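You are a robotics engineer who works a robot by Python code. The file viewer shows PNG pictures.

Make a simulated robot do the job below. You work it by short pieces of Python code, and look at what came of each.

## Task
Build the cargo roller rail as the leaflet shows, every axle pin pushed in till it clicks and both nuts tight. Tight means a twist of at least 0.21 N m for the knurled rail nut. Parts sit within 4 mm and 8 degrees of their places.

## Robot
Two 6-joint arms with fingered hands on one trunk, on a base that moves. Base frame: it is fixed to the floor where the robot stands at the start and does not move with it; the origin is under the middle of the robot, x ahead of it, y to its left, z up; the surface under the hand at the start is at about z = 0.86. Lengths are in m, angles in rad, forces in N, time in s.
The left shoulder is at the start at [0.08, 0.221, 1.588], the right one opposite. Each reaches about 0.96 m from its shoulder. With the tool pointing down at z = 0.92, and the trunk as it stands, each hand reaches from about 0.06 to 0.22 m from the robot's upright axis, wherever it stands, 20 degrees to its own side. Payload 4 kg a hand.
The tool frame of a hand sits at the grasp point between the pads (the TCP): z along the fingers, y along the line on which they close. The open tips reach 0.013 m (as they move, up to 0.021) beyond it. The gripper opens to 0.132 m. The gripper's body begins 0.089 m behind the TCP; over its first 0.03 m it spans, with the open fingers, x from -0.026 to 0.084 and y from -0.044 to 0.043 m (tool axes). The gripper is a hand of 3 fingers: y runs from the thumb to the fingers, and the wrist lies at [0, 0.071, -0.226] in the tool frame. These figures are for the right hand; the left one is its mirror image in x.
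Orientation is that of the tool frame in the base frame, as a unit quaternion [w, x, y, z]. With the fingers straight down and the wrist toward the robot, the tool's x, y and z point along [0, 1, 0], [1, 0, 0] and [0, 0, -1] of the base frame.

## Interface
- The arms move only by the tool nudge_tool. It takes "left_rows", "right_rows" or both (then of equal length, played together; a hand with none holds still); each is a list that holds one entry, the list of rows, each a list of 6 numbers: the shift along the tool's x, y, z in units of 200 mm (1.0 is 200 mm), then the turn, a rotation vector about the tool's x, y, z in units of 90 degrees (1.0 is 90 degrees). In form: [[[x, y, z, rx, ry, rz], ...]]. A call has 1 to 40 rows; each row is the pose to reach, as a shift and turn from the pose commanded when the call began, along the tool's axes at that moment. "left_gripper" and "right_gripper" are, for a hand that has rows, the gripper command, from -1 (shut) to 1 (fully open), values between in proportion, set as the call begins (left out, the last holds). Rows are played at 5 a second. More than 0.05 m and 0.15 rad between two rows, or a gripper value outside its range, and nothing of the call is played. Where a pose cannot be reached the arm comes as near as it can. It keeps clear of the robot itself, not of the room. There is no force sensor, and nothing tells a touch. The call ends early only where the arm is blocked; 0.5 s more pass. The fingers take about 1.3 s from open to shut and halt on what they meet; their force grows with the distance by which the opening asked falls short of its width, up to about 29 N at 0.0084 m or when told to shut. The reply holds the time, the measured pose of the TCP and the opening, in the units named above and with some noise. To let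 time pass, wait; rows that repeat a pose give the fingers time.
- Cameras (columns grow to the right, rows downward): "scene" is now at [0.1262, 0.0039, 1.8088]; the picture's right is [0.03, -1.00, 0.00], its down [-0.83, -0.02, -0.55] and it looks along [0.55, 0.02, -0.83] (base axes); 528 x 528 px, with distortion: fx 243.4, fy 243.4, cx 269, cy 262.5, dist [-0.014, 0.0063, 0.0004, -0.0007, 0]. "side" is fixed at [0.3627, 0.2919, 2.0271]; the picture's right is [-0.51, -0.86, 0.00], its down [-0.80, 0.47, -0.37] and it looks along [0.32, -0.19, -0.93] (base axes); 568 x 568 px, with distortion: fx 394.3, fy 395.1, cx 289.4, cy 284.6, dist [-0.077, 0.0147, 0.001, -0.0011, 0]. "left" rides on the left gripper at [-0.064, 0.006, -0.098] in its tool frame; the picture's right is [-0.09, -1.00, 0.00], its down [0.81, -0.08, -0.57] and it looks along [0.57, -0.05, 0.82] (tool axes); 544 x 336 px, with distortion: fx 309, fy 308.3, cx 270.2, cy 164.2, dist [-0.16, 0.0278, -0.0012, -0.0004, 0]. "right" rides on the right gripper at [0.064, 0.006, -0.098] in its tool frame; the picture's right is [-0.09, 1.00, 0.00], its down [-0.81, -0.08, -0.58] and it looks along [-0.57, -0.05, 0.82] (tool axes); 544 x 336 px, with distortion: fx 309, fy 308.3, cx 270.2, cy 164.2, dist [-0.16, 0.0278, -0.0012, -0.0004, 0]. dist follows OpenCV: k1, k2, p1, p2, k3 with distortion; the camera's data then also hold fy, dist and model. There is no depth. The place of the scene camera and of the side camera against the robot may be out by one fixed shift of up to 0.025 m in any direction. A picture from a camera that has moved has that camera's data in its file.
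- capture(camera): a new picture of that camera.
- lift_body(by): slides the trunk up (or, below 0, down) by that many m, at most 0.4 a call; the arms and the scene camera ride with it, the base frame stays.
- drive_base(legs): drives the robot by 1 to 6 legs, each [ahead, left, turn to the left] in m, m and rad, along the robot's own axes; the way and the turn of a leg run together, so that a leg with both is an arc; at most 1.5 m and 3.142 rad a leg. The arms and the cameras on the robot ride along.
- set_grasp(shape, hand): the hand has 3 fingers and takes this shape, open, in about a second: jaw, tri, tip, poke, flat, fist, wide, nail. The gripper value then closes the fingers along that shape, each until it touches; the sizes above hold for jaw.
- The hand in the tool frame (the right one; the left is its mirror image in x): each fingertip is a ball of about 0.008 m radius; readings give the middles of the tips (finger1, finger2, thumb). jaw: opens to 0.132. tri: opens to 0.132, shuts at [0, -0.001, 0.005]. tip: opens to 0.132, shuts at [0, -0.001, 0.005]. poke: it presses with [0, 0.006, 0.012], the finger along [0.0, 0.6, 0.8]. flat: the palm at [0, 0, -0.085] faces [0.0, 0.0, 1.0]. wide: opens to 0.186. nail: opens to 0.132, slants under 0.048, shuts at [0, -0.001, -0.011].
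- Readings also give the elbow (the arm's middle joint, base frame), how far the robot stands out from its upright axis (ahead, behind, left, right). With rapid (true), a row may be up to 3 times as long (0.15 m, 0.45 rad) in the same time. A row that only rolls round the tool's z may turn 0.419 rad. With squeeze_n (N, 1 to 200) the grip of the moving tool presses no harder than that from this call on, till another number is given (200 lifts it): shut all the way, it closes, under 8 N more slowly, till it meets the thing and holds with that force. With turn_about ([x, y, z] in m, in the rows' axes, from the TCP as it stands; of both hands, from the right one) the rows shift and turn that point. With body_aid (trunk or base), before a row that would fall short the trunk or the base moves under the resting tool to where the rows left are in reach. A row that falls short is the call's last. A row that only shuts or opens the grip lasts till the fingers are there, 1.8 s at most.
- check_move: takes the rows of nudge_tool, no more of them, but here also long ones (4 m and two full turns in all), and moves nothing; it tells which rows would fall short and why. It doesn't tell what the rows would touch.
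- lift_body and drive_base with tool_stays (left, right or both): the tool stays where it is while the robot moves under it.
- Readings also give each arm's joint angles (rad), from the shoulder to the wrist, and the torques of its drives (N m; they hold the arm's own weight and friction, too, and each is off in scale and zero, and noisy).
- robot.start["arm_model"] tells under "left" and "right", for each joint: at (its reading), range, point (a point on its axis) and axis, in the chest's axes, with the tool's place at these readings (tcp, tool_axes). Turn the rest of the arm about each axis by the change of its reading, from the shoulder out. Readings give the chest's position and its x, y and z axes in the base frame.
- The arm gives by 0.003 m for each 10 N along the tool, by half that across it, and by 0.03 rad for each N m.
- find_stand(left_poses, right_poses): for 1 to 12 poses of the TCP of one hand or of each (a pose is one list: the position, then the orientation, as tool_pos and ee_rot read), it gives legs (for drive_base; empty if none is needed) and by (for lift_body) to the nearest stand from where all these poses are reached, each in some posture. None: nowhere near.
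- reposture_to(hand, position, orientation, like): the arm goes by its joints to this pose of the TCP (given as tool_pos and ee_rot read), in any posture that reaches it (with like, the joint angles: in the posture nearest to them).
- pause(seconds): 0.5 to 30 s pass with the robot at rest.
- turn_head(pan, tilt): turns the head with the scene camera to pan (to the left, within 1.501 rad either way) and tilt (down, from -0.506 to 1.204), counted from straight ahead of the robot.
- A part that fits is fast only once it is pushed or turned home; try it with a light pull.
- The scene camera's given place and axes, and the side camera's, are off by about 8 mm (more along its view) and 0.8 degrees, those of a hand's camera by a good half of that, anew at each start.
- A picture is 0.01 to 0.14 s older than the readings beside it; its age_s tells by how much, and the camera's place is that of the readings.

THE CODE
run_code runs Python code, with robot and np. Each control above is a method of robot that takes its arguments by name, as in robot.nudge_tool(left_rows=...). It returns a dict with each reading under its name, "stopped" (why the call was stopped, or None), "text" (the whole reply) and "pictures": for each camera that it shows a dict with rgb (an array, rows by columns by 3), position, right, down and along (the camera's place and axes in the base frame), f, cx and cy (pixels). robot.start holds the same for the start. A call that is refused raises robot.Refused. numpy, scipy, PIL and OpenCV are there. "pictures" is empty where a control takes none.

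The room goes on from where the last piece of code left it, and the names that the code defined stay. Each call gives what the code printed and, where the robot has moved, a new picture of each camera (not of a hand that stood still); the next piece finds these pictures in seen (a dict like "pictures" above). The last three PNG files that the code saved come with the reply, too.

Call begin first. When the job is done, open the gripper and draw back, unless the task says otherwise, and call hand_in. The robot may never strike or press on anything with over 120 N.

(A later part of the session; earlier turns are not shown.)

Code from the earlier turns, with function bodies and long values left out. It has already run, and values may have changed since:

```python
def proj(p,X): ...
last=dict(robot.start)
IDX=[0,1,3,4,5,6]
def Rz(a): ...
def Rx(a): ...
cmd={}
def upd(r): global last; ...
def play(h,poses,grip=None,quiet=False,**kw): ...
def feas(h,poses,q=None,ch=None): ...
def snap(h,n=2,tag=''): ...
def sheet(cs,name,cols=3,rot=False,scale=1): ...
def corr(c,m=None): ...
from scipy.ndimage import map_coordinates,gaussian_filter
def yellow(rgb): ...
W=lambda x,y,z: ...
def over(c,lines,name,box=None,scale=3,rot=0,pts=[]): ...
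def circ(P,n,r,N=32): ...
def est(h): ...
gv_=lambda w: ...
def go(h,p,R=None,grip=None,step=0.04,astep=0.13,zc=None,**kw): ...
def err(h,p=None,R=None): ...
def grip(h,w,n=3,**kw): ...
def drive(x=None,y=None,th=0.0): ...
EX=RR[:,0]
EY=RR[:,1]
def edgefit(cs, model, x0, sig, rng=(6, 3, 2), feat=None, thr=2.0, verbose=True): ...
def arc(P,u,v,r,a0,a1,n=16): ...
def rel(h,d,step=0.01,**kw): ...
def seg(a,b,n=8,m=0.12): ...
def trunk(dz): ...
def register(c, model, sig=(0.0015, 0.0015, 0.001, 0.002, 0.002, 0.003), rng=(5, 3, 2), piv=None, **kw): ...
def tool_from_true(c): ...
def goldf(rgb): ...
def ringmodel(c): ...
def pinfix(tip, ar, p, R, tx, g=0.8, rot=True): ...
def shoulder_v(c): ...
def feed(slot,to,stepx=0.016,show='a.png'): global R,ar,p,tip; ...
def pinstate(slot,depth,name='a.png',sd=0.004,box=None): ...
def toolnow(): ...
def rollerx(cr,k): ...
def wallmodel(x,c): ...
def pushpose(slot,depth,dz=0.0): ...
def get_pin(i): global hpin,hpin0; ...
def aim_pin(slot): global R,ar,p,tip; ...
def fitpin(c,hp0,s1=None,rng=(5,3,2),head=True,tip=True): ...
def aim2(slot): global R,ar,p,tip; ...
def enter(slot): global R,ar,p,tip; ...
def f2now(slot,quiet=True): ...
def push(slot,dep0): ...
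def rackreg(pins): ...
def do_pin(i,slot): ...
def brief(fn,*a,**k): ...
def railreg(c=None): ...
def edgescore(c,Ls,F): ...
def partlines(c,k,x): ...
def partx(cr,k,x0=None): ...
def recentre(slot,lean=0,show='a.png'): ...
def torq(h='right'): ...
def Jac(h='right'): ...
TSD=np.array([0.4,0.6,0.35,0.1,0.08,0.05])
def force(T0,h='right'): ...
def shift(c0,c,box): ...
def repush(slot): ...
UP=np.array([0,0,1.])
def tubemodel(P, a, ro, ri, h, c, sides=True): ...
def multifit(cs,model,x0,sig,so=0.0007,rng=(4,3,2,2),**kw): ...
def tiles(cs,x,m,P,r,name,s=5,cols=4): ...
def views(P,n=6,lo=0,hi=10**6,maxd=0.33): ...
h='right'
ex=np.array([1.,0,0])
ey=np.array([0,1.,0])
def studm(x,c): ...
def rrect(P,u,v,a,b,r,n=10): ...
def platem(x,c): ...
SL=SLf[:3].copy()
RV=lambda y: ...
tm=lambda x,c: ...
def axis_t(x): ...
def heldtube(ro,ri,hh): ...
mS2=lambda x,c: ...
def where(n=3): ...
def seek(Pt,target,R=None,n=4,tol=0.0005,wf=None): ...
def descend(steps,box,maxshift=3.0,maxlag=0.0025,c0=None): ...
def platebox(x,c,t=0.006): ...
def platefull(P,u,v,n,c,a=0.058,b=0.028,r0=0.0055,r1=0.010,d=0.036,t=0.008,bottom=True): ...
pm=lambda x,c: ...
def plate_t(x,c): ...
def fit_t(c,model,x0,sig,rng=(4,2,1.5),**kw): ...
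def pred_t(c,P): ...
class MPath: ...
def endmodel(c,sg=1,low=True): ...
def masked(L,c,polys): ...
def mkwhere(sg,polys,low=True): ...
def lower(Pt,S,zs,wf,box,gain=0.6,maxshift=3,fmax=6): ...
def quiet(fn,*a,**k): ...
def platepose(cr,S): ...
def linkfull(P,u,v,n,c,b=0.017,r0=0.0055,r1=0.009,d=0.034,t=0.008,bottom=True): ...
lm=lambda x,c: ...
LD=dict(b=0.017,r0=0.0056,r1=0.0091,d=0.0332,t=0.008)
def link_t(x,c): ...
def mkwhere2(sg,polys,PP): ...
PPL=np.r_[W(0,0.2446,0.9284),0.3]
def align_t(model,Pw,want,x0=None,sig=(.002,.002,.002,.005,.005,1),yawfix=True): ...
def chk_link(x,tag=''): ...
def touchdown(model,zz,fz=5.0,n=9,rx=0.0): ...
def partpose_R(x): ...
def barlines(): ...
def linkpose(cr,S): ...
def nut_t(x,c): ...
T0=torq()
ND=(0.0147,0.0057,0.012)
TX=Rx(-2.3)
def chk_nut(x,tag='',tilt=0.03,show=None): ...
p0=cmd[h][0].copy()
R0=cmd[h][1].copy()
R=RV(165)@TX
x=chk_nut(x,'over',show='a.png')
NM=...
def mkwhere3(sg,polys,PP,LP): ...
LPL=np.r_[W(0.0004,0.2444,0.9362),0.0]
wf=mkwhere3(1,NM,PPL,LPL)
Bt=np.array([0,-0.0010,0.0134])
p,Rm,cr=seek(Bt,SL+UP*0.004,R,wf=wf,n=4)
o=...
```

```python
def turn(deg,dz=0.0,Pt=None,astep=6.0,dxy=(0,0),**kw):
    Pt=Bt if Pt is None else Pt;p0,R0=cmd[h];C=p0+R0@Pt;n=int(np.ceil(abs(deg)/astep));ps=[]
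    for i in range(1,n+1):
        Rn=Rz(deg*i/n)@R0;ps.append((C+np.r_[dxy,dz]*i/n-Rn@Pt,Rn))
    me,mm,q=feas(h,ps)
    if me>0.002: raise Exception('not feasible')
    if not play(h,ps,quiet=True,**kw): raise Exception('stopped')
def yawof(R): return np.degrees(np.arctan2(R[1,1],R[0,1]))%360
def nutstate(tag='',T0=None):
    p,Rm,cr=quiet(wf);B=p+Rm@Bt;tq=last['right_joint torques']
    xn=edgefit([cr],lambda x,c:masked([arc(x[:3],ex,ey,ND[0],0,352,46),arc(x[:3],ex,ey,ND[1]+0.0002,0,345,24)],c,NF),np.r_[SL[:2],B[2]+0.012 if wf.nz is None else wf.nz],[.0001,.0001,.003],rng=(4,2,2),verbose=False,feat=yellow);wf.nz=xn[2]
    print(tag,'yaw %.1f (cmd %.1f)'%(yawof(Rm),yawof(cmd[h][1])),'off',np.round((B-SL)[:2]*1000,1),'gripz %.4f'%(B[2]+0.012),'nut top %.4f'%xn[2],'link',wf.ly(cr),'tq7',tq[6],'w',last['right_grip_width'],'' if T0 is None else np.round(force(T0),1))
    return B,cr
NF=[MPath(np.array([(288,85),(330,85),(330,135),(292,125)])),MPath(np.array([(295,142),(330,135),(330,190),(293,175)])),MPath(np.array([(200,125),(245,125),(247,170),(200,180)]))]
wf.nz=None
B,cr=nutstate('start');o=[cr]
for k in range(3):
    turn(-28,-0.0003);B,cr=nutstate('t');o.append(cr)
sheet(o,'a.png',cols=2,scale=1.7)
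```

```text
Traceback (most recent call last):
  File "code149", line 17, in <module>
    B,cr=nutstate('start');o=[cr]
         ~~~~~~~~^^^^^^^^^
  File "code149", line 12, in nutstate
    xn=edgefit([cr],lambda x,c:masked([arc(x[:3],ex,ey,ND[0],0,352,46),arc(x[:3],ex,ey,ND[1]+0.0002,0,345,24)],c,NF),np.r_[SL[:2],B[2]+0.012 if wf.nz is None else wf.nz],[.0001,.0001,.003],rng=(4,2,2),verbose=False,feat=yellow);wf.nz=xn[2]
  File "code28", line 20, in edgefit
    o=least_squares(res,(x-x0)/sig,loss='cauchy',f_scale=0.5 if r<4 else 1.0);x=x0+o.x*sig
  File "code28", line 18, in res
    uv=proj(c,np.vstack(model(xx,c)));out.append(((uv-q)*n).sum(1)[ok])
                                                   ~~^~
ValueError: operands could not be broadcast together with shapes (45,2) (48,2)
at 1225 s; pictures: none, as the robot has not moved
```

```python
def nutz(cr,S,z0):
    base=masked([arc(np.r_[S[:2],z0],ex,ey,ND[0],0,352,46),arc(np.r_[S[:2],z0],ex,ey,ND[1]+0.0002,0,345,24)],cr,NF)
    x=edgefit([cr],lambda x,c:[L+x for L in base],[0,0,0],[.0001,.0001,.003],rng=(4,2,2),verbose=False,feat=yellow);return z0+x[2]
SS=SL
def nutstate(tag='',T0=None):
    p,Rm,cr=quiet(wf);B=p+Rm@Bt;tq=last['right_joint torques']
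    wf.nz=nutz(cr,SS,B[2]+0.012 if wf.nz is None else wf.nz)
    print(tag,'yaw %.1f (cmd %.1f)'%(yawof(Rm),yawof(cmd[h][1])),'off',np.round((B-SS)[:2]*1000,1),'gripz %.4f'%(B[2]+0.012),'nut top %.4f'%wf.nz,'link',wf.ly(cr),'tq7',tq[6],'w',last['right_grip_width'],'' if T0 is None else np.round(force(T0),1))
    return B,cr
wf.nz=None
B,cr=nutstate('start');o=[cr]
for k in range(3):
    turn(-28,-0.0003);B,cr=nutstate('t');o.append(cr)
sheet(o,'a.png',cols=2,scale=1.7)
```

```text
start yaw 164.7 (cmd 164.7) off [-0.  -0.2] gripz 0.9560 nut top 0.9560 link 0.14 tq7 0.24 w 0.0235 
t yaw 137.1 (cmd 136.7) off [ 0.3 -0. ] gripz 0.9555 nut top 0.9557 link -2.69 tq7 0.43 w 0.0234 
t yaw 109.2 (cmd 108.7) off [ 0.5 -0.3] gripz 0.9553 nut top 0.9561 link -0.23 tq7 0.51 w 0.0234 
t yaw 80.6 (cmd 80.7) off [ 0.4 -0.6] gripz 0.9552 nut top 0.9564 link 0.3 tq7 0.34 w 0.0235
at 1229 s; pictures: scene, right, side, a.png
```

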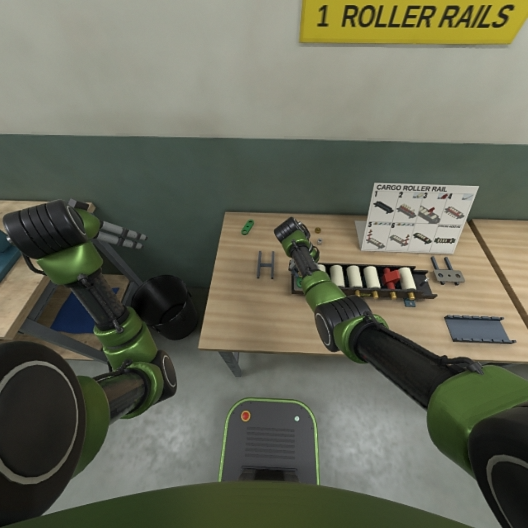

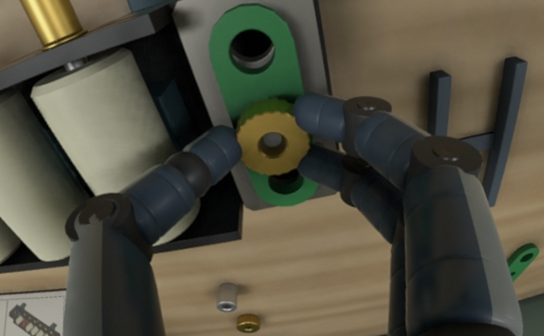

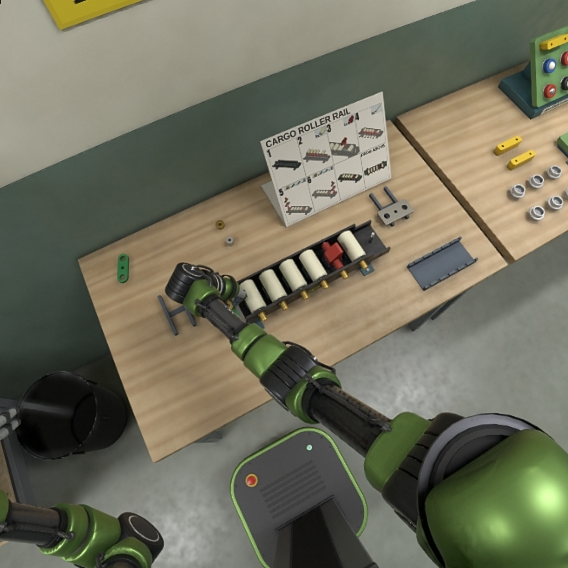

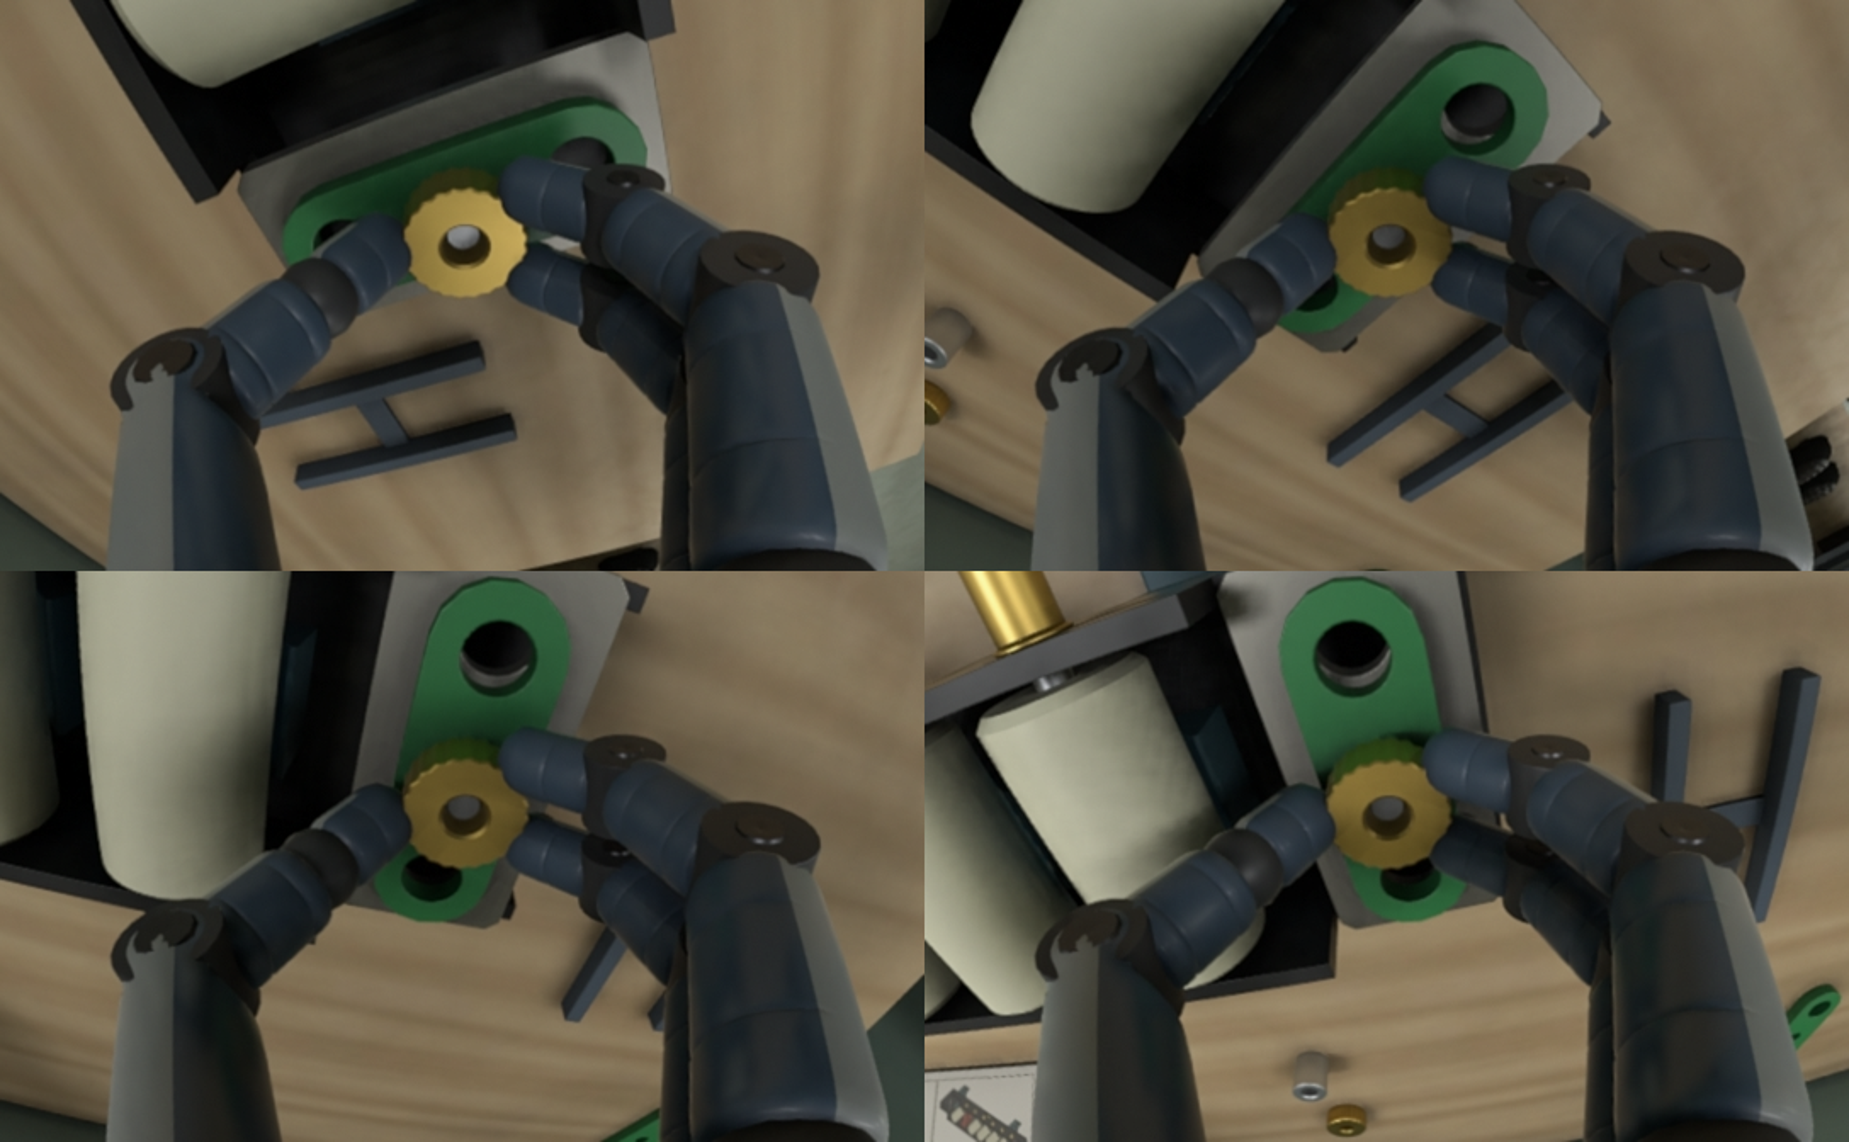

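```python
T0=torq()
for i in range(4):
    rel(h,[0,0,0.0015]);B,cr=nutstate('pull',T0)
rel(h,[0,0,-0.004]);B,cr=nutstate('back',T0)
```

```text
pull yaw 80.5 (cmd 80.7) off [ 0.3 -0.5] gripz 0.9555 nut top 0.9560 link 0.3 tq7 0.26 w 0.0234 [-1.2 -0.5  3.2]
pull yaw 80.6 (cmd 80.7) off [ 0.3 -0.5] gripz 0.9557 nut top 0.9562 link 0.37 tq7 0.15 w 0.0233 [-2.6 -0.4  5.8]
pull yaw 80.6 (cmd 80.7) off [ 0.3 -0.6] gripz 0.9562 nut top 0.9563 link 0.32 tq7 0.18 w 0.0232 [-2.4 -1.9  9.1]
pull yaw 80.7 (cmd 80.7) off [ 0.2 -0.5] gripz 0.9564 nut top 0.9563 link 0.35 tq7 0.14 w 0.0232 [-2.9 -3.1 11.7]
back yaw 80.6 (cmd 80.7) off [ 0.4 -0.5] gripz 0.9560 nut top 0.9563 link 0.4 tq7 0.29 w 0.0233 [-1.2 -0.9  4.6]
at 1231 s; pictures: scene, side
```

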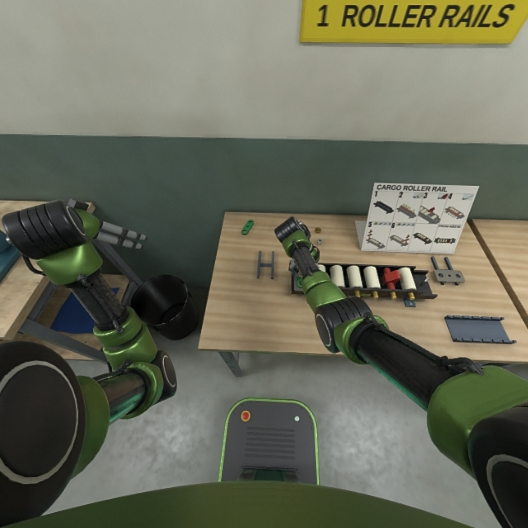

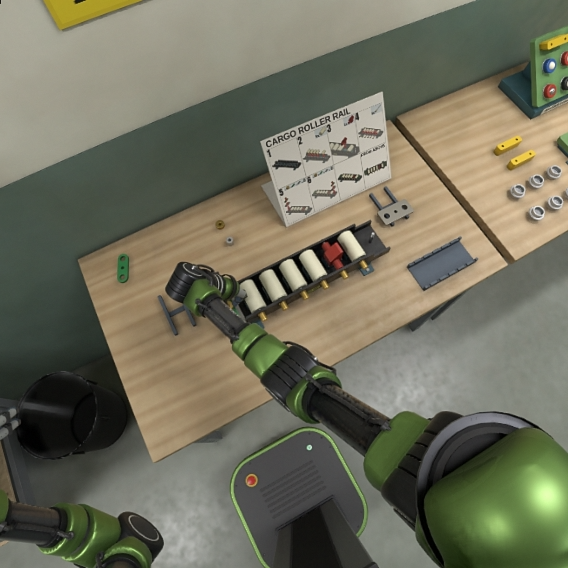

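```python
Y0,Y1=166.0,78.0
TOT=[84.0]
def cycle(dz=-0.0003,sq=14,deep=0.0005,parts=1,span=None):
    span=span or Y0-Y1
    grip(h,0.040,2)
    turn(Y0-yawof(cmd[h][1]),astep=8);upd(robot.pause(seconds=0.5))
    B,cr=nutstate('open ')
    e=np.r_[SS[:2],wf.nz-deep-0.012]-B;go(h,cmd[h][0]+e*[0.8,0.8,0.8],step=0.003)
    grip(h,0.0,4,squeeze_n=sq);out=[cr]
    for k in range(parts):
        turn(-span/parts,dz/parts);B,cr=nutstate('turn ');out.append(cr)
    TOT[0]+=span;return out
oo=[]
for k in range(4): oo.append(cycle()[0]);print('total',TOT)
sheet([dict(rgb=c['rgb'][90:190,220:330]) for c in oo],'b.png',cols=4,scale=4)
```

```text
open  yaw 166.0 (cmd 166.0) off [0.8 1.8] gripz 0.9554 nut top 0.9555 link 0.07 tq7 0.13 w 0.04 
turn  yaw 78.2 (cmd 78.0) off [-0.7 -1.7] gripz 0.9546 nut top 0.9559 link 0.29 tq7 0.38 w 0.0238 
total [172.0]
open  yaw 166.0 (cmd 166.0) off [ 0.2 -1.8] gripz 0.9558 nut top 0.9552 link 0.09 tq7 0.17 w 0.0409 
turn  yaw 78.2 (cmd 78.0) off [ 0.2 -0.3] gripz 0.9542 nut top 0.9555 link 0.38 tq7 -0.11 w 0.0236 
total [260.0]
open  yaw 166.0 (cmd 166.0) off [-0.7 -0.3] gripz 0.9543 nut top 0.9548 link 0.1 tq7 0.15 w 0.041 
turn  yaw 78.0 (cmd 78.0) off [0.9 0.7] gripz 0.9532 nut top 0.9551 link 0.39 tq7 0.05 w 0.0226 
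total [348.0]
open  yaw 166.0 (cmd 166.0) off [ 0.6 -0.2] gripz 0.9542 nut top 0.9545 link 0.1 tq7 0.18 w 0.0391 
turn  yaw 78.0 (cmd 78.0) off [ 0.6 -1.1] gripz 0.9526 nut top 0.9548 link 0.33 tq7 -0.14 w 0.0219 
total [436.0]
at 1274 s; pictures: scene, right, side, b.png
```

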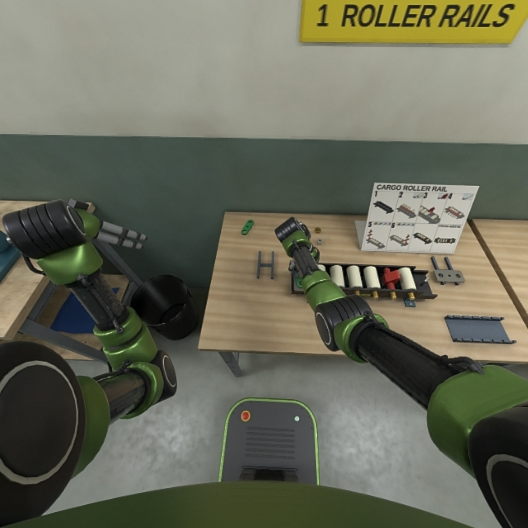

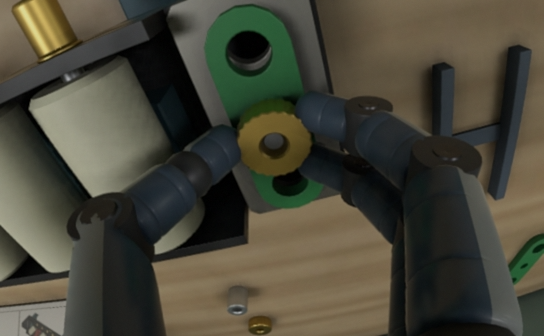

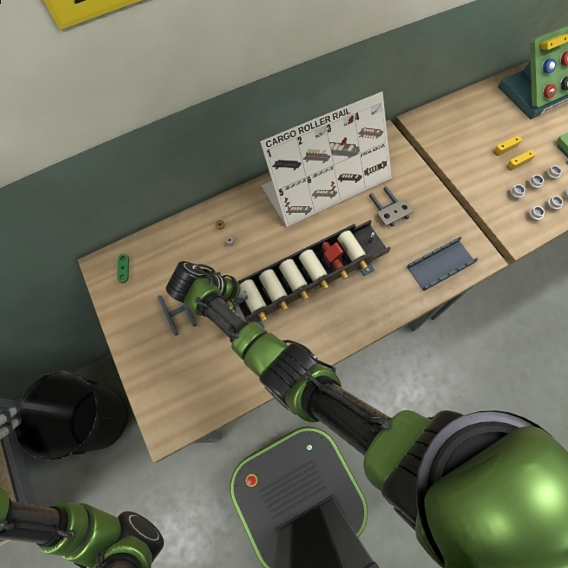

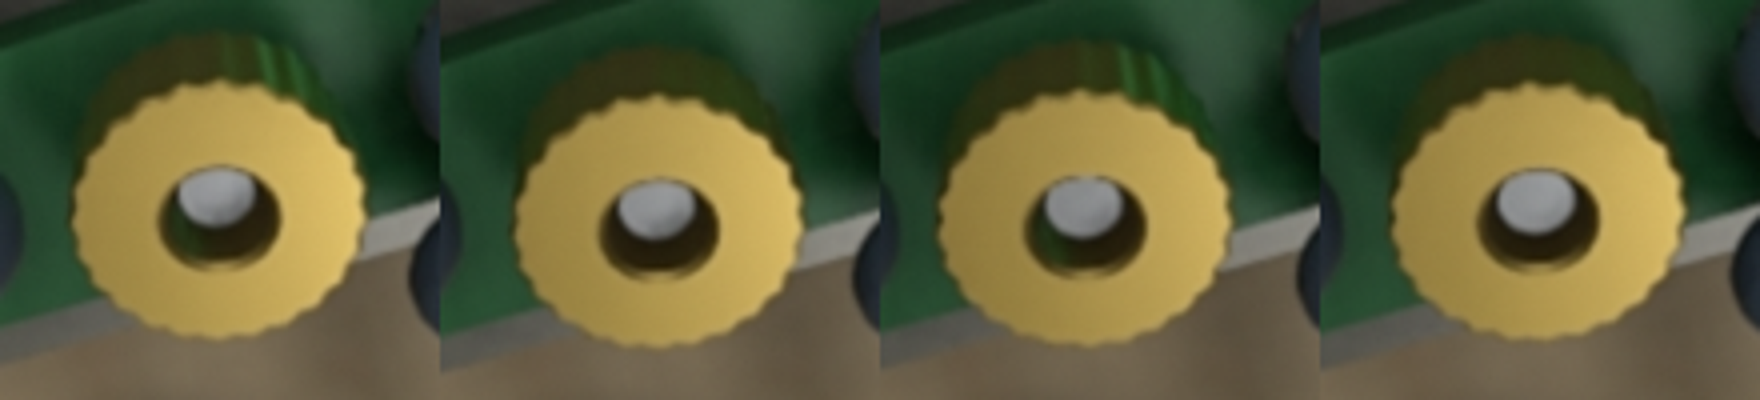

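```python
ZMIN=0.9497
def cycle(dz=-0.00035,sq=14,deep=0.0003,parts=1,span=None):
    span=span or Y0-Y1
    grip(h,0.040,2)
    turn(Y0-yawof(cmd[h][1]),dz=0.0008,astep=8);upd(robot.pause(seconds=0.5))
    B,cr=nutstate('open ');zt=max(wf.nz-deep,ZMIN)
    e=np.r_[SS[:2],zt-0.012]-B;go(h,cmd[h][0]+e*[0.7,0.7,0.9],step=0.003)
    grip(h,0.0,4,squeeze_n=sq);out=[cr]
    for k in range(parts):
        turn(-span/parts,(dz if zt>ZMIN else 0)/parts);B,cr=nutstate('turn ');out.append(cr)
    TOT[0]+=span;return out
oo=[]
for k in range(11):
    oo.append(cycle()[0])
    if abs(LPL[3])>4: print('link moved');break
print(TOT)
sheet([dict(rgb=c['rgb'][90:190,220:330]) for c in oo],'b.png',cols=4,scale=4)
```

```text
open  yaw 166.2 (cmd 166.0) off [ 0.4 -0. ] gripz 0.9538 nut top 0.9541 link 0.0 tq7 0.14 w 0.0401 
turn  yaw 78.1 (cmd 78.0) off [-0.1 -1.5] gripz 0.9530 nut top 0.9545 link 0.31 tq7 -0.06 w 0.0236 
open  yaw 166.1 (cmd 166.0) off [-0.4 -0. ] gripz 0.9550 nut top 0.9539 link 0.15 tq7 0.18 w 0.0402 
turn  yaw 78.2 (cmd 78.0) off [0.6 0.2] gripz 0.9524 nut top 0.9542 link 0.34 tq7 -0.11 w 0.0224 
open  yaw 166.0 (cmd 166.0) off [1.  0.6] gripz 0.9547 nut top 0.9535 link 0.18 tq7 0.14 w 0.0404 
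turn  yaw 78.0 (cmd 78.0) off [0.2 0.1] gripz 0.9521 nut top 0.9538 link 0.28 tq7 -0.12 w 0.0223 
open  yaw 166.0 (cmd 166.0) off [-0.6  1.7] gripz 0.9533 nut top 0.9526 link 0.09 tq7 0.15 w 0.042 
turn  yaw 78.5 (cmd 78.0) off [-0.9 -0.4] gripz 0.9512 nut top 0.9534 link 0.33 tq7 0.57 w 0.022 
open  yaw 165.9 (cmd 166.0) off [ 0.1 -1.7] gripz 0.9519 nut top 0.9527 link 0.02 tq7 0.14 w 0.0385 
turn  yaw 78.2 (cmd 78.0) off [-0.3 -0.2] gripz 0.9517 nut top 0.9531 link 0.28 tq7 0.2 w 0.0217 
open  yaw 166.0 (cmd 166.0) off [0.2 1.2] gripz 0.9533 nut top 0.9523 link 0.19 tq7 0.08 w 0.0397 
turn  yaw 79.1 (cmd 78.0) off [-2.4  0.3] gripz 0.9531 nut top 0.9501 link 0.35 tq7 -0.11 w 0.0219 
open  yaw 166.0 (cmd 166.0) off [ 0.2 -0.3] gripz 0.9521 nut top 0.9521 link 0.07 tq7 0.09 w 0.0408 
turn  yaw 78.5 (cmd 78.0) off [ 0.3 -0.2] gripz 0.9518 nut top 0.9523 link 0.27 tq7 0.02 w 0.0237 
open  yaw 166.1 (cmd 166.0) off [-1.2  0.1] gripz 0.9525 nut top 0.9516 link 0.12 tq7 0.13 w 0.0399 
turn  yaw 78.2 (cmd 78.0) off [ 0.3 -0.7] gripz 0.9509 nut top 0.9520 link 0.24 tq7 0.21 w 0.022 
open  yaw 166.0 (cmd 166.0) off [0.6 0.3] gripz 0.9525 nut top 0.9514 link 0.04 tq7 0.11 w 0.0403 
turn  yaw 78.3 (cmd 78.0) off [ 0.2 -0.5] gripz 0.9502 nut top 0.9516 link 0.23 tq7 0.04 w 0.0227 
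open  yaw 166.0 (cmd 166.0) off [-1.  -0.8] gripz 0.9516 nut top 0.9507 link -2.68 tq7 0.08 w 0.0394 
turn  yaw 78.3 (cmd 78.0) off [ 0.5 -1.5] gripz 0.9498 nut top 0.9511 link 0.6 tq7 -0.17 w 0.0206 
open  yaw 166.0 (cmd 166.0) off [0.9 0.7] gripz 0.9511 nut top 0.9506 link -2.17 tq7 0.09 w 0.0412 
turn  yaw 78.5 (cmd 78.0) off [ 0.2 -0.4] gripz 0.9499 nut top 0.9507 link 0.98 tq7 0.09 w 0.0243 
[1404.0]
at 1395 s; pictures: scene, side, b.png
```

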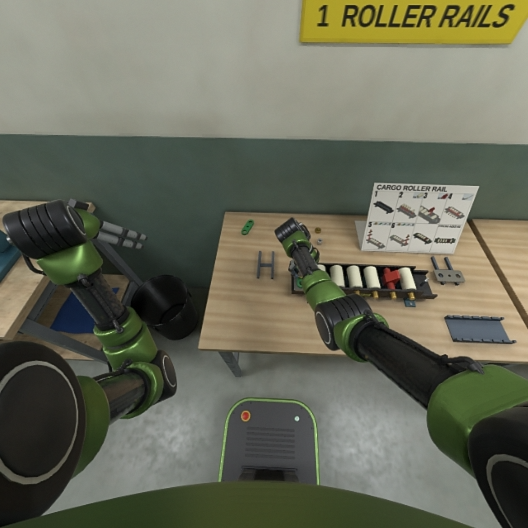

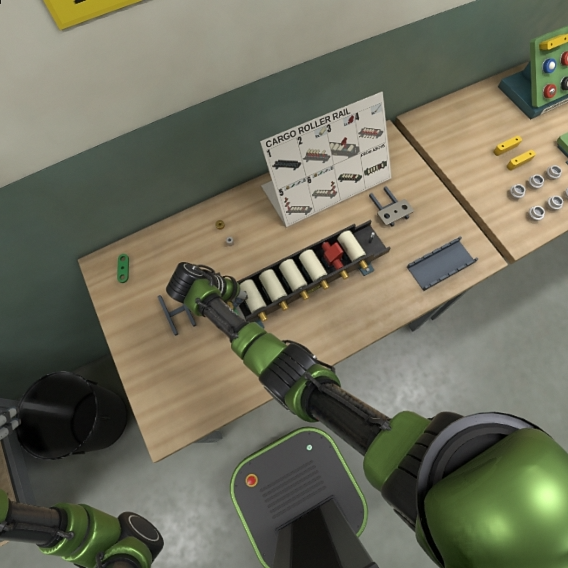

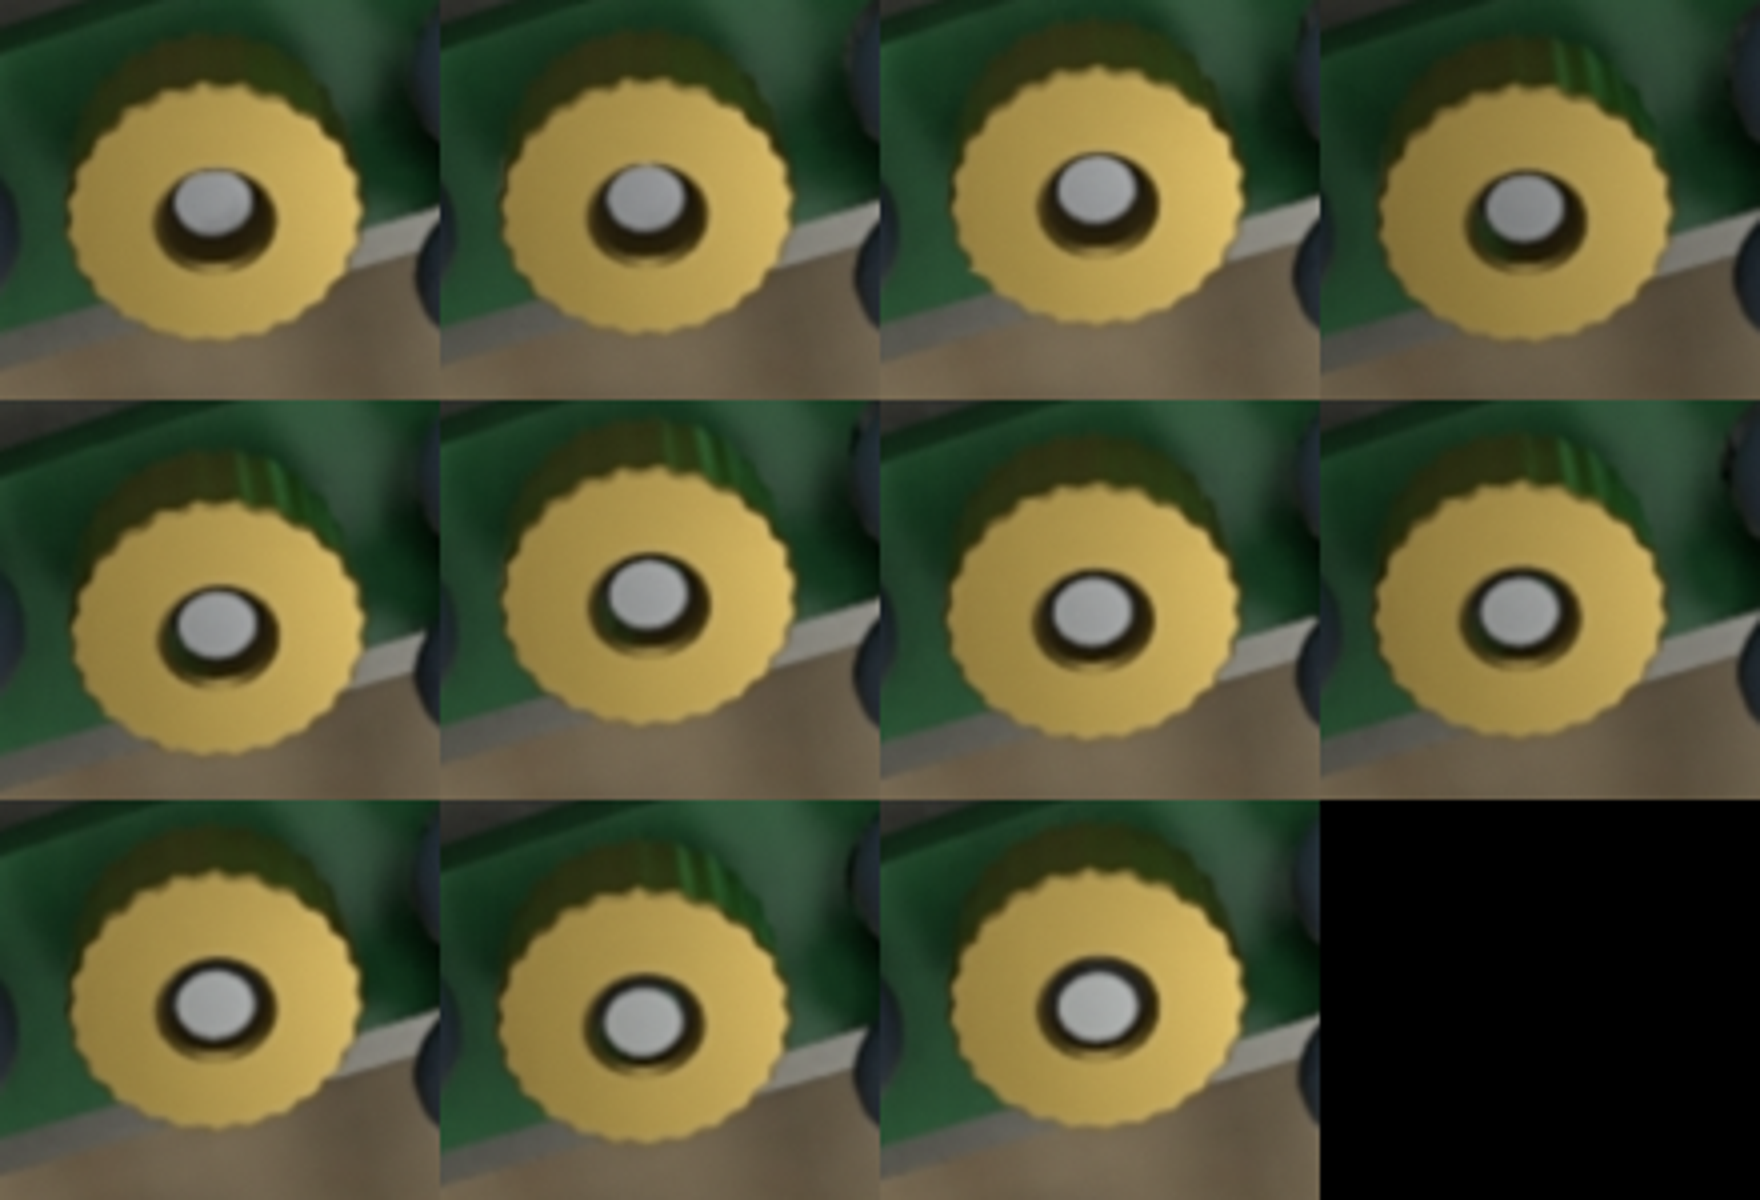

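```python
def knurl(cr,S,z,n=24,full=False):
    th=np.radians(np.arange(0,360,1.0));F=cr['rgb'].astype(float);Y=(F[...,0]+F[...,1])/2-F[...,2]+0.3*F[...,0]
    x=edgefit([cr],lambda x,c:[L+x for L in masked([arc(np.r_[S[:2],z],ex,ey,ND[1]+0.0002,0,345,24)],c,[])],[0,0,0],[.001,.001,.0001],rng=(2,2),verbose=False,feat=yellow)
    v=0
    for r in(0.0144,0.0147,0.015):
        Pp=np.r_[S[:2],z]+x+r*np.c_[np.cos(th),np.sin(th),0*th];uv=proj(cr,Pp);v=v+map_coordinates(Y,[uv[:,1],uv[:,0]],order=3)
    ok=np.ones(360,bool)
    for pl in NF: ok&=~pl.contains_points(uv)
    from scipy.ndimage import gaussian_filter1d as g1
    v=v-g1(v,8,mode='wrap');w=g1(ok.astype(float),3,mode='wrap')*ok;v=np.clip(v,-3*v[ok].std(),3*v[ok].std())*w
    if full: return [round(abs((v*np.exp(-1j*k*th)).sum())) for k in range(16,34)]
    a=(v*np.exp(-1j*n*th)).sum();return (-np.degrees(np.angle(a))/n)%(360/n),abs(a)
print(knurl(oo[-1],SS,0.9506,full=True))
for c_,z in zip(oo,np.linspace(0.9541,0.9506,11)): print(np.round(knurl(c_,SS,z),1),end=' ')
```

```text
[358, 446, 819, 501, 179, 943, 608, 76, 2421, 703, 1352, 1127, 893, 786, 160, 414, 300, 434]
[   0.  2399.2] [   3.4 2454.6] [  10.4 2344.8] [  14.8 2314.7] [   3.3 2308.1] [   6.  2447.5] [   7.7 2222.1] [   9.5 2292.9] [  10.8 2453.4] [  12.2 2392.5] [  13.7 2421.3]
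at 1395 s; pictures: none, as the robot has not moved
```

```python
def wrench(T0):
    J=Jac(h).T;return np.linalg.lstsq(J/TSD[:,None],(torq()-T0)/TSD,rcond=None)[0]
def cycle2(sq=14,step=11.0,n=8,zmin=None,maxslip=14,verbose=True):
    zmin=zmin or ZMIN
    grip(h,0.0,1,squeeze_n=4);go(h,cmd[h][0]+[0,0,0.0015],grip=gv_(0.040));grip(h,0.040,1)
    turn(Y0-yawof(cmd[h][1]),dz=0.001,astep=8);upd(robot.pause(seconds=0.5))
    B,cr=nutstate('open ');zt=max(wf.nz,zmin);z0=wf.nz
    e=np.r_[SS[:2],zt-0.012]-B;go(h,cmd[h][0]+e*[0.7,0.7,0.9],step=0.003)
    grip(h,0.0,4,squeeze_n=sq);B,cr=quiet(nutstate);ph=knurl(cr,SS,z0)[0];ya=yawof(tool_from_true(cr)[1]);slip=0;rot=0;out=[cr];log=[]
    for k in range(n):
        turn(-step,-0.00004 if zt>zmin else 0,dxy=0.25*(SS-B)[:2]);B,cr=quiet(nutstate);out.append(cr)
        p2=knurl(cr,SS,z0)[0];y2=yawof(tool_from_true(cr)[1]);dy=y2-ya;d=(p2-ph-dy/2+7.5)%15-7.5+dy/2;ph,ya=p2,y2;slip+=d-dy;rot+=d
        log.append('%.0f:%.1f/%.2f/%.1f'%(y2,d,last['right_joint torques'][6],LPL[3]))
        if slip>maxslip: break
    print('   ',' '.join(log),'| nut turned %.0f slip %.0f gripz %.4f'%(rot,slip,B[2]+0.012));TOT[0]-=rot
    return out,slip,rot
for k in range(4):
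    o,slip,rot=cycle2()
    if slip>10: break
```

```text
open  yaw 165.9 (cmd 166.0) off [-0.2 -0.6] gripz 0.9523 nut top 0.9501 link -2.44 tq7 0.13 w 0.0412 
    155:-7.1/0.20/-2.7 144:-10.8/0.40/-2.8 133:-10.6/0.33/-6.0 122:-9.2/0.54/-2.1 112:-9.4/0.48/0.1 100:-11.0/0.41/0.2 89:-10.8/0.59/0.3 79:-10.0/0.66/0.5 | nut turned -79 slip 8 gripz 0.9495
open  yaw 166.1 (cmd 166.0) off [ 2.1 -0.1] gripz 0.9517 nut top 0.9499 link 0.35 tq7 0.12 w 0.0392 
    156:-3.2/0.27/-3.1 145:-8.4/0.28/-2.9 134:-6.6/0.24/-6.4 122:-2.3/0.12/-0.0 | nut turned -20 slip 23 gripz 0.9503
at 1421 s; pictures: scene, right, side
```

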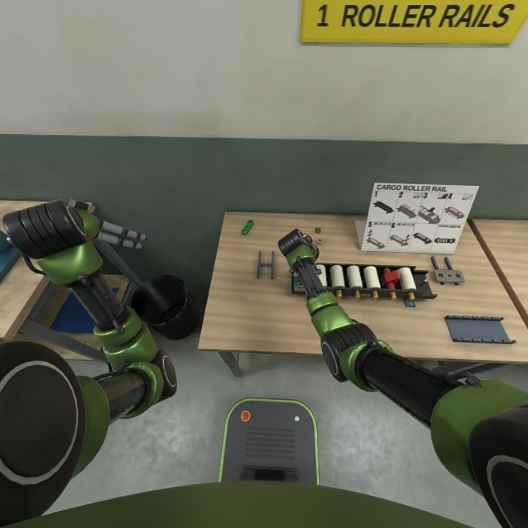

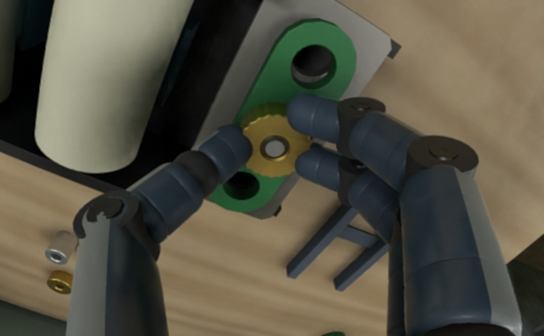

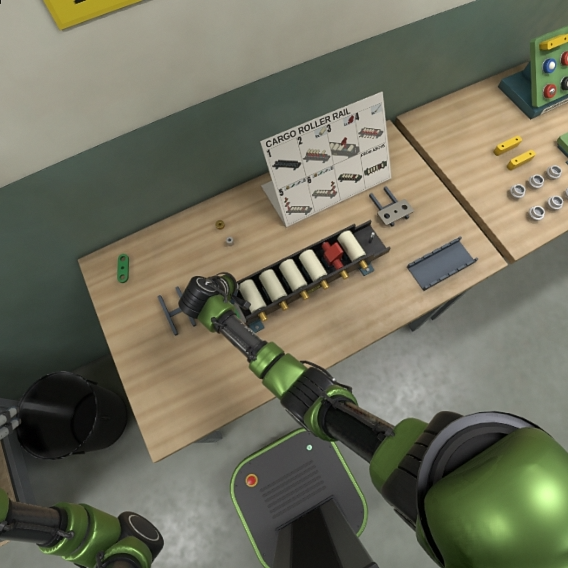

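```python
print(last['right_fingertips'],last['right_grip_width'])
sheet([dict(rgb=c['rgb'][60:220,170:390]) for c in o],'a.png',cols=3,scale=2.8)
grip(h,0.0,1,squeeze_n=4);go(h,cmd[h][0]+[0,0,0.002],grip=gv_(0.06));grip(h,0.06,2)
rel(h,[0,0,0.012]);turn(166-yawof(cmd[h][1]),astep=8);upd(robot.pause(seconds=0.5))
B,cr=nutstate('open')
over(cr,tubemodel(np.r_[SS[:2],wf.nz],UP,*ND,cr)+[circ(SS,UP,0.0039)],'b.png',(200,70,350,180),10)
```

```text
[[0.0125, 0.0135, 0.0039], [-0.0119, 0.0153, 0.0053], [0.0001, -0.0169, 0.0026]] 0.0188
open yaw 165.8 (cmd 166.0) off [-0.1 -1. ] gripz 0.9652 nut top 0.9499 link 0.64 tq7 0.12 w 0.0599
at 1427 s; pictures: scene, right, side, a.png, b.png
```

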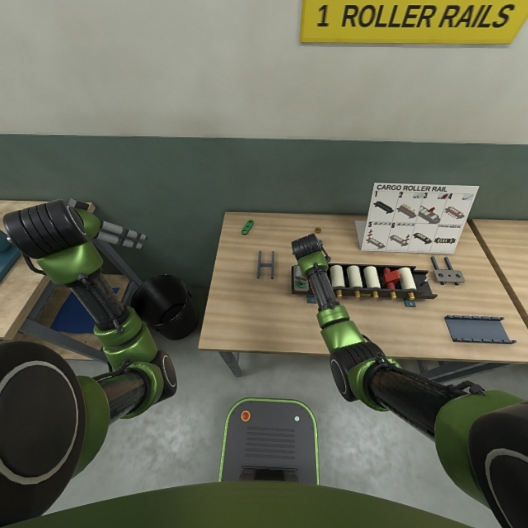

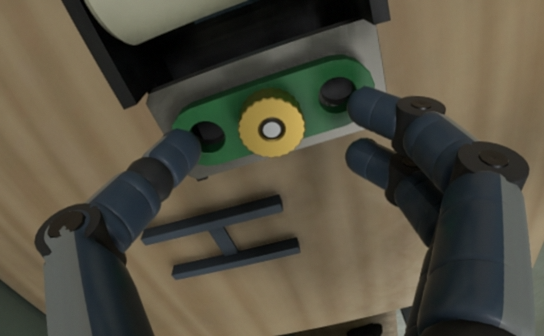

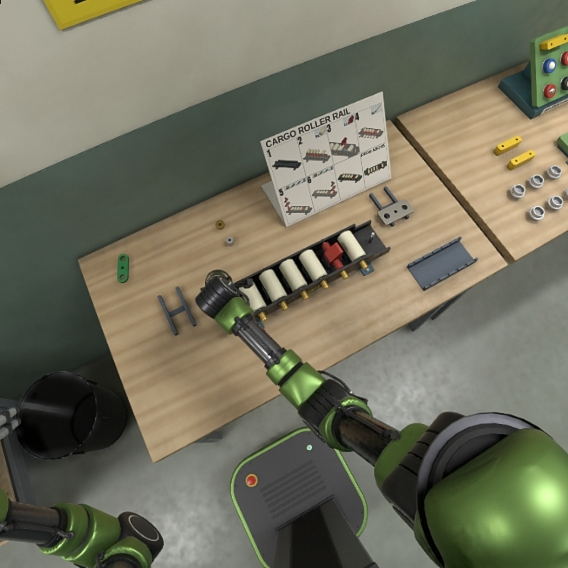

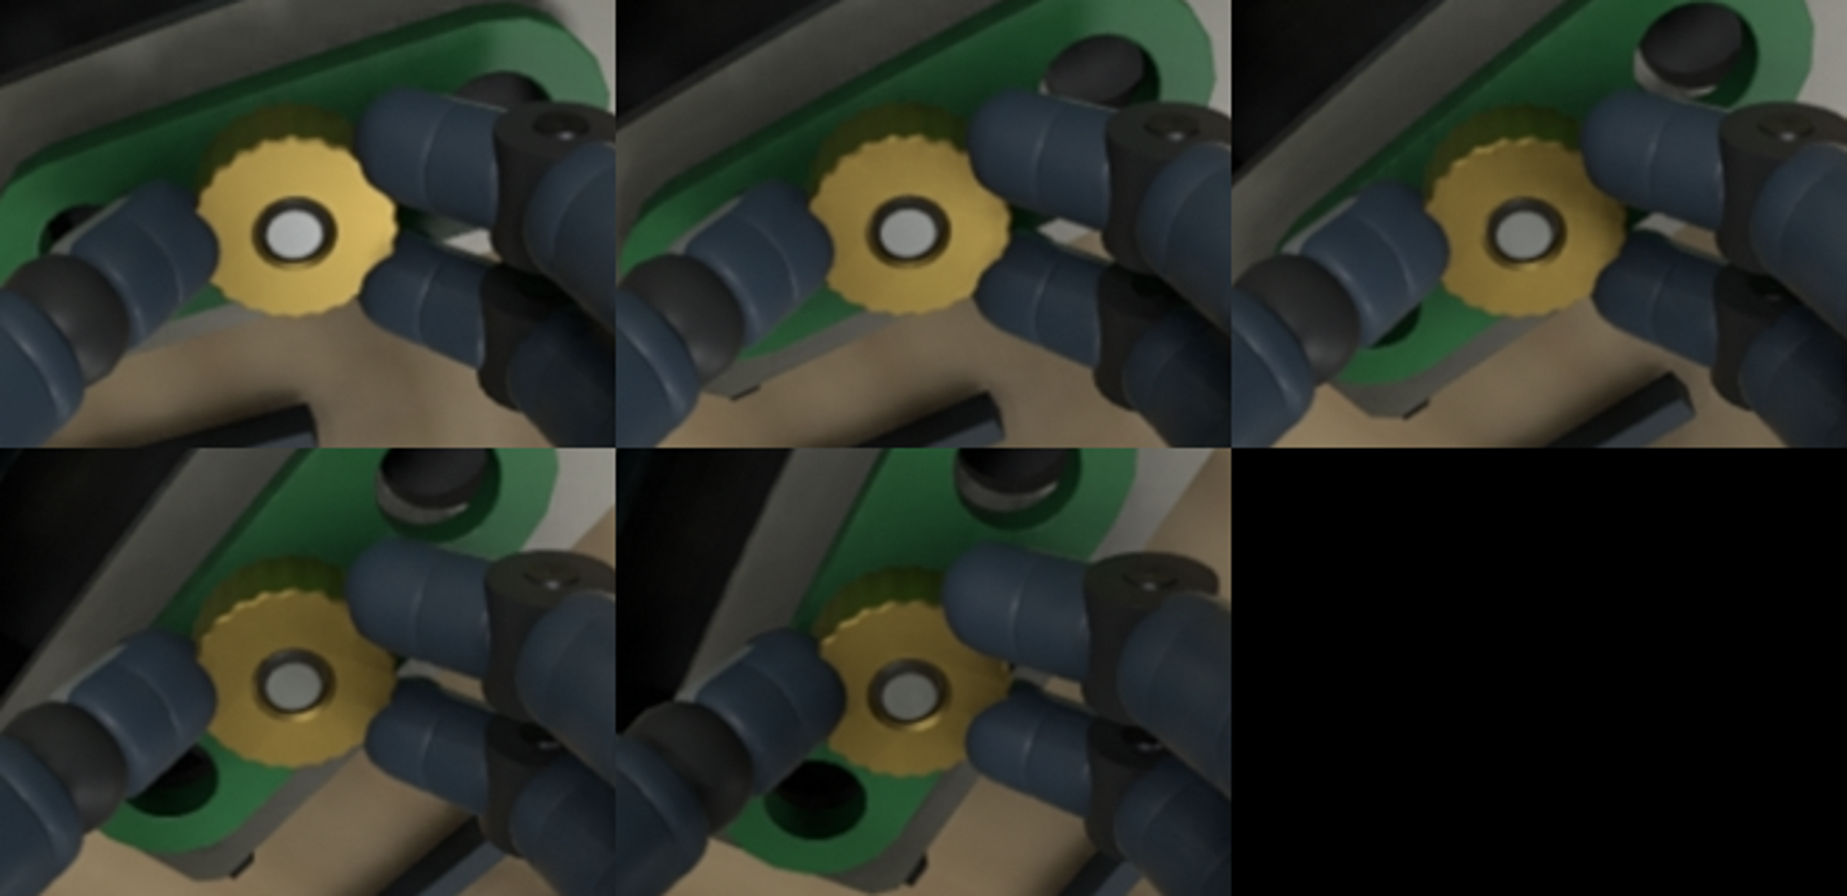

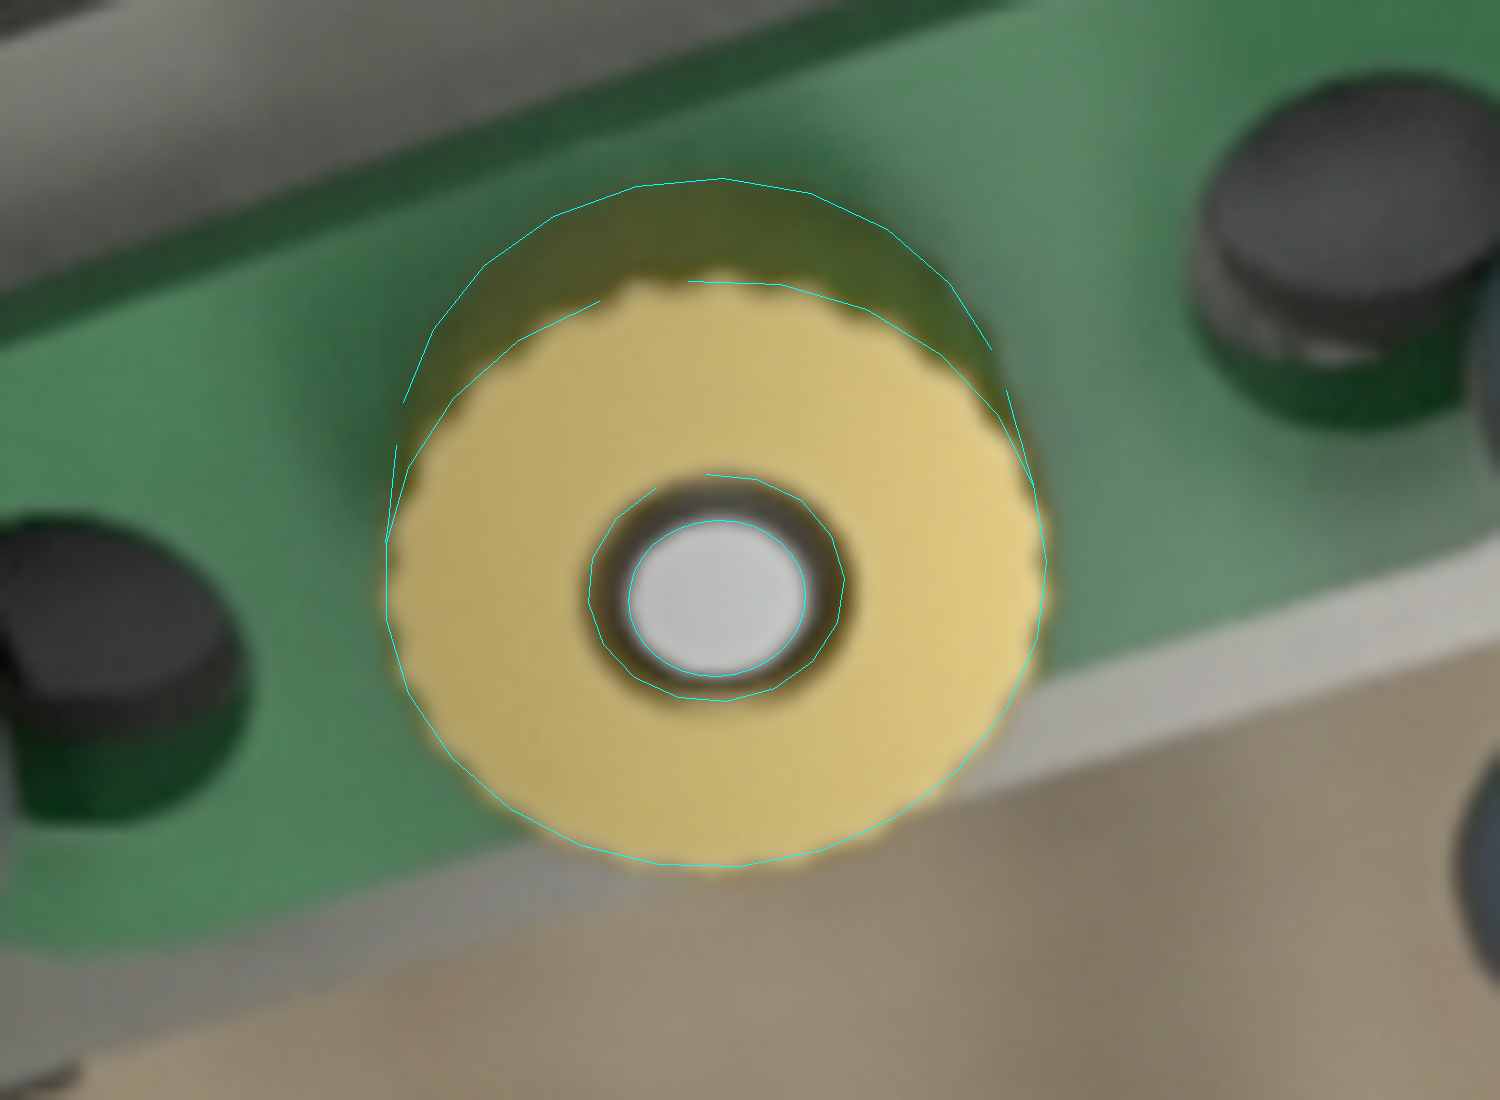

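```python
print(TSD,IDX)
J=Jac(h);print(np.round(J,3))
def twistof(T0,Pn):
    # moment about the vertical at the nut, from the three wrist joints (no tilting moment at the nut assumed)
    J=Jac(h);p=est(h)[0];dT=(torq()-T0)[3:];A=J[3:,3:].T;M=np.linalg.solve(A,dT)
    Wp=p+cmd[h][1]@np.array([0,0.071,-0.226]);u=Pn-Wp;return (M@u)/u[2]
def linkyaw(cr,S,polys,rngd=12):
    F=gaussian_filter(cr['rgb'].astype(float),(0.6,0.6,0));ys=np.arange(-rngd,rngd+0.1,0.5);sc=[]
    for y in ys:
        u,v=Rz(y)@EX,Rz(y)@EY;P=np.r_[S[:2],0.9362];L=linkfull(P,u,v,UP,cr,**LD)[2:]
        for s in(1,-1):
            if (cr['position']-P)@(s*v)>0.03: L.append(seg(P+s*0.017*v-0.033*u-UP*0.008,P+s*0.017*v+0.033*u-UP*0.008,24,0.02))
        sc.append(edgescore(cr,masked(L,cr,polys),F))
    return ys[int(np.argmax(sc))]
print([linkyaw(c_,SS,NM) for c_ in o+[cr]])
```

```text
[0.4  0.6  0.35 0.1  0.08 0.05] [0, 1, 3, 4, 5, 6]
[[ 0.104  0.571  0.232 -0.055  0.214  0.022]
 [-0.532  0.145  0.059  0.225  0.068  0.088]
 [ 0.     0.542  0.4   -0.03   0.054  0.   ]
 [ 0.001  0.246  0.246  0.966  0.207  0.601]
 [-0.    -0.969 -0.969  0.245 -0.919 -0.152]
 [-1.     0.     0.     0.076  0.336 -0.785]]
[np.float64(0.5), np.float64(-0.5), np.float64(-0.5), np.float64(-0.5), np.float64(-0.5), np.float64(0.5)]
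at 1427 s; pictures: none, as the robot has not moved
```

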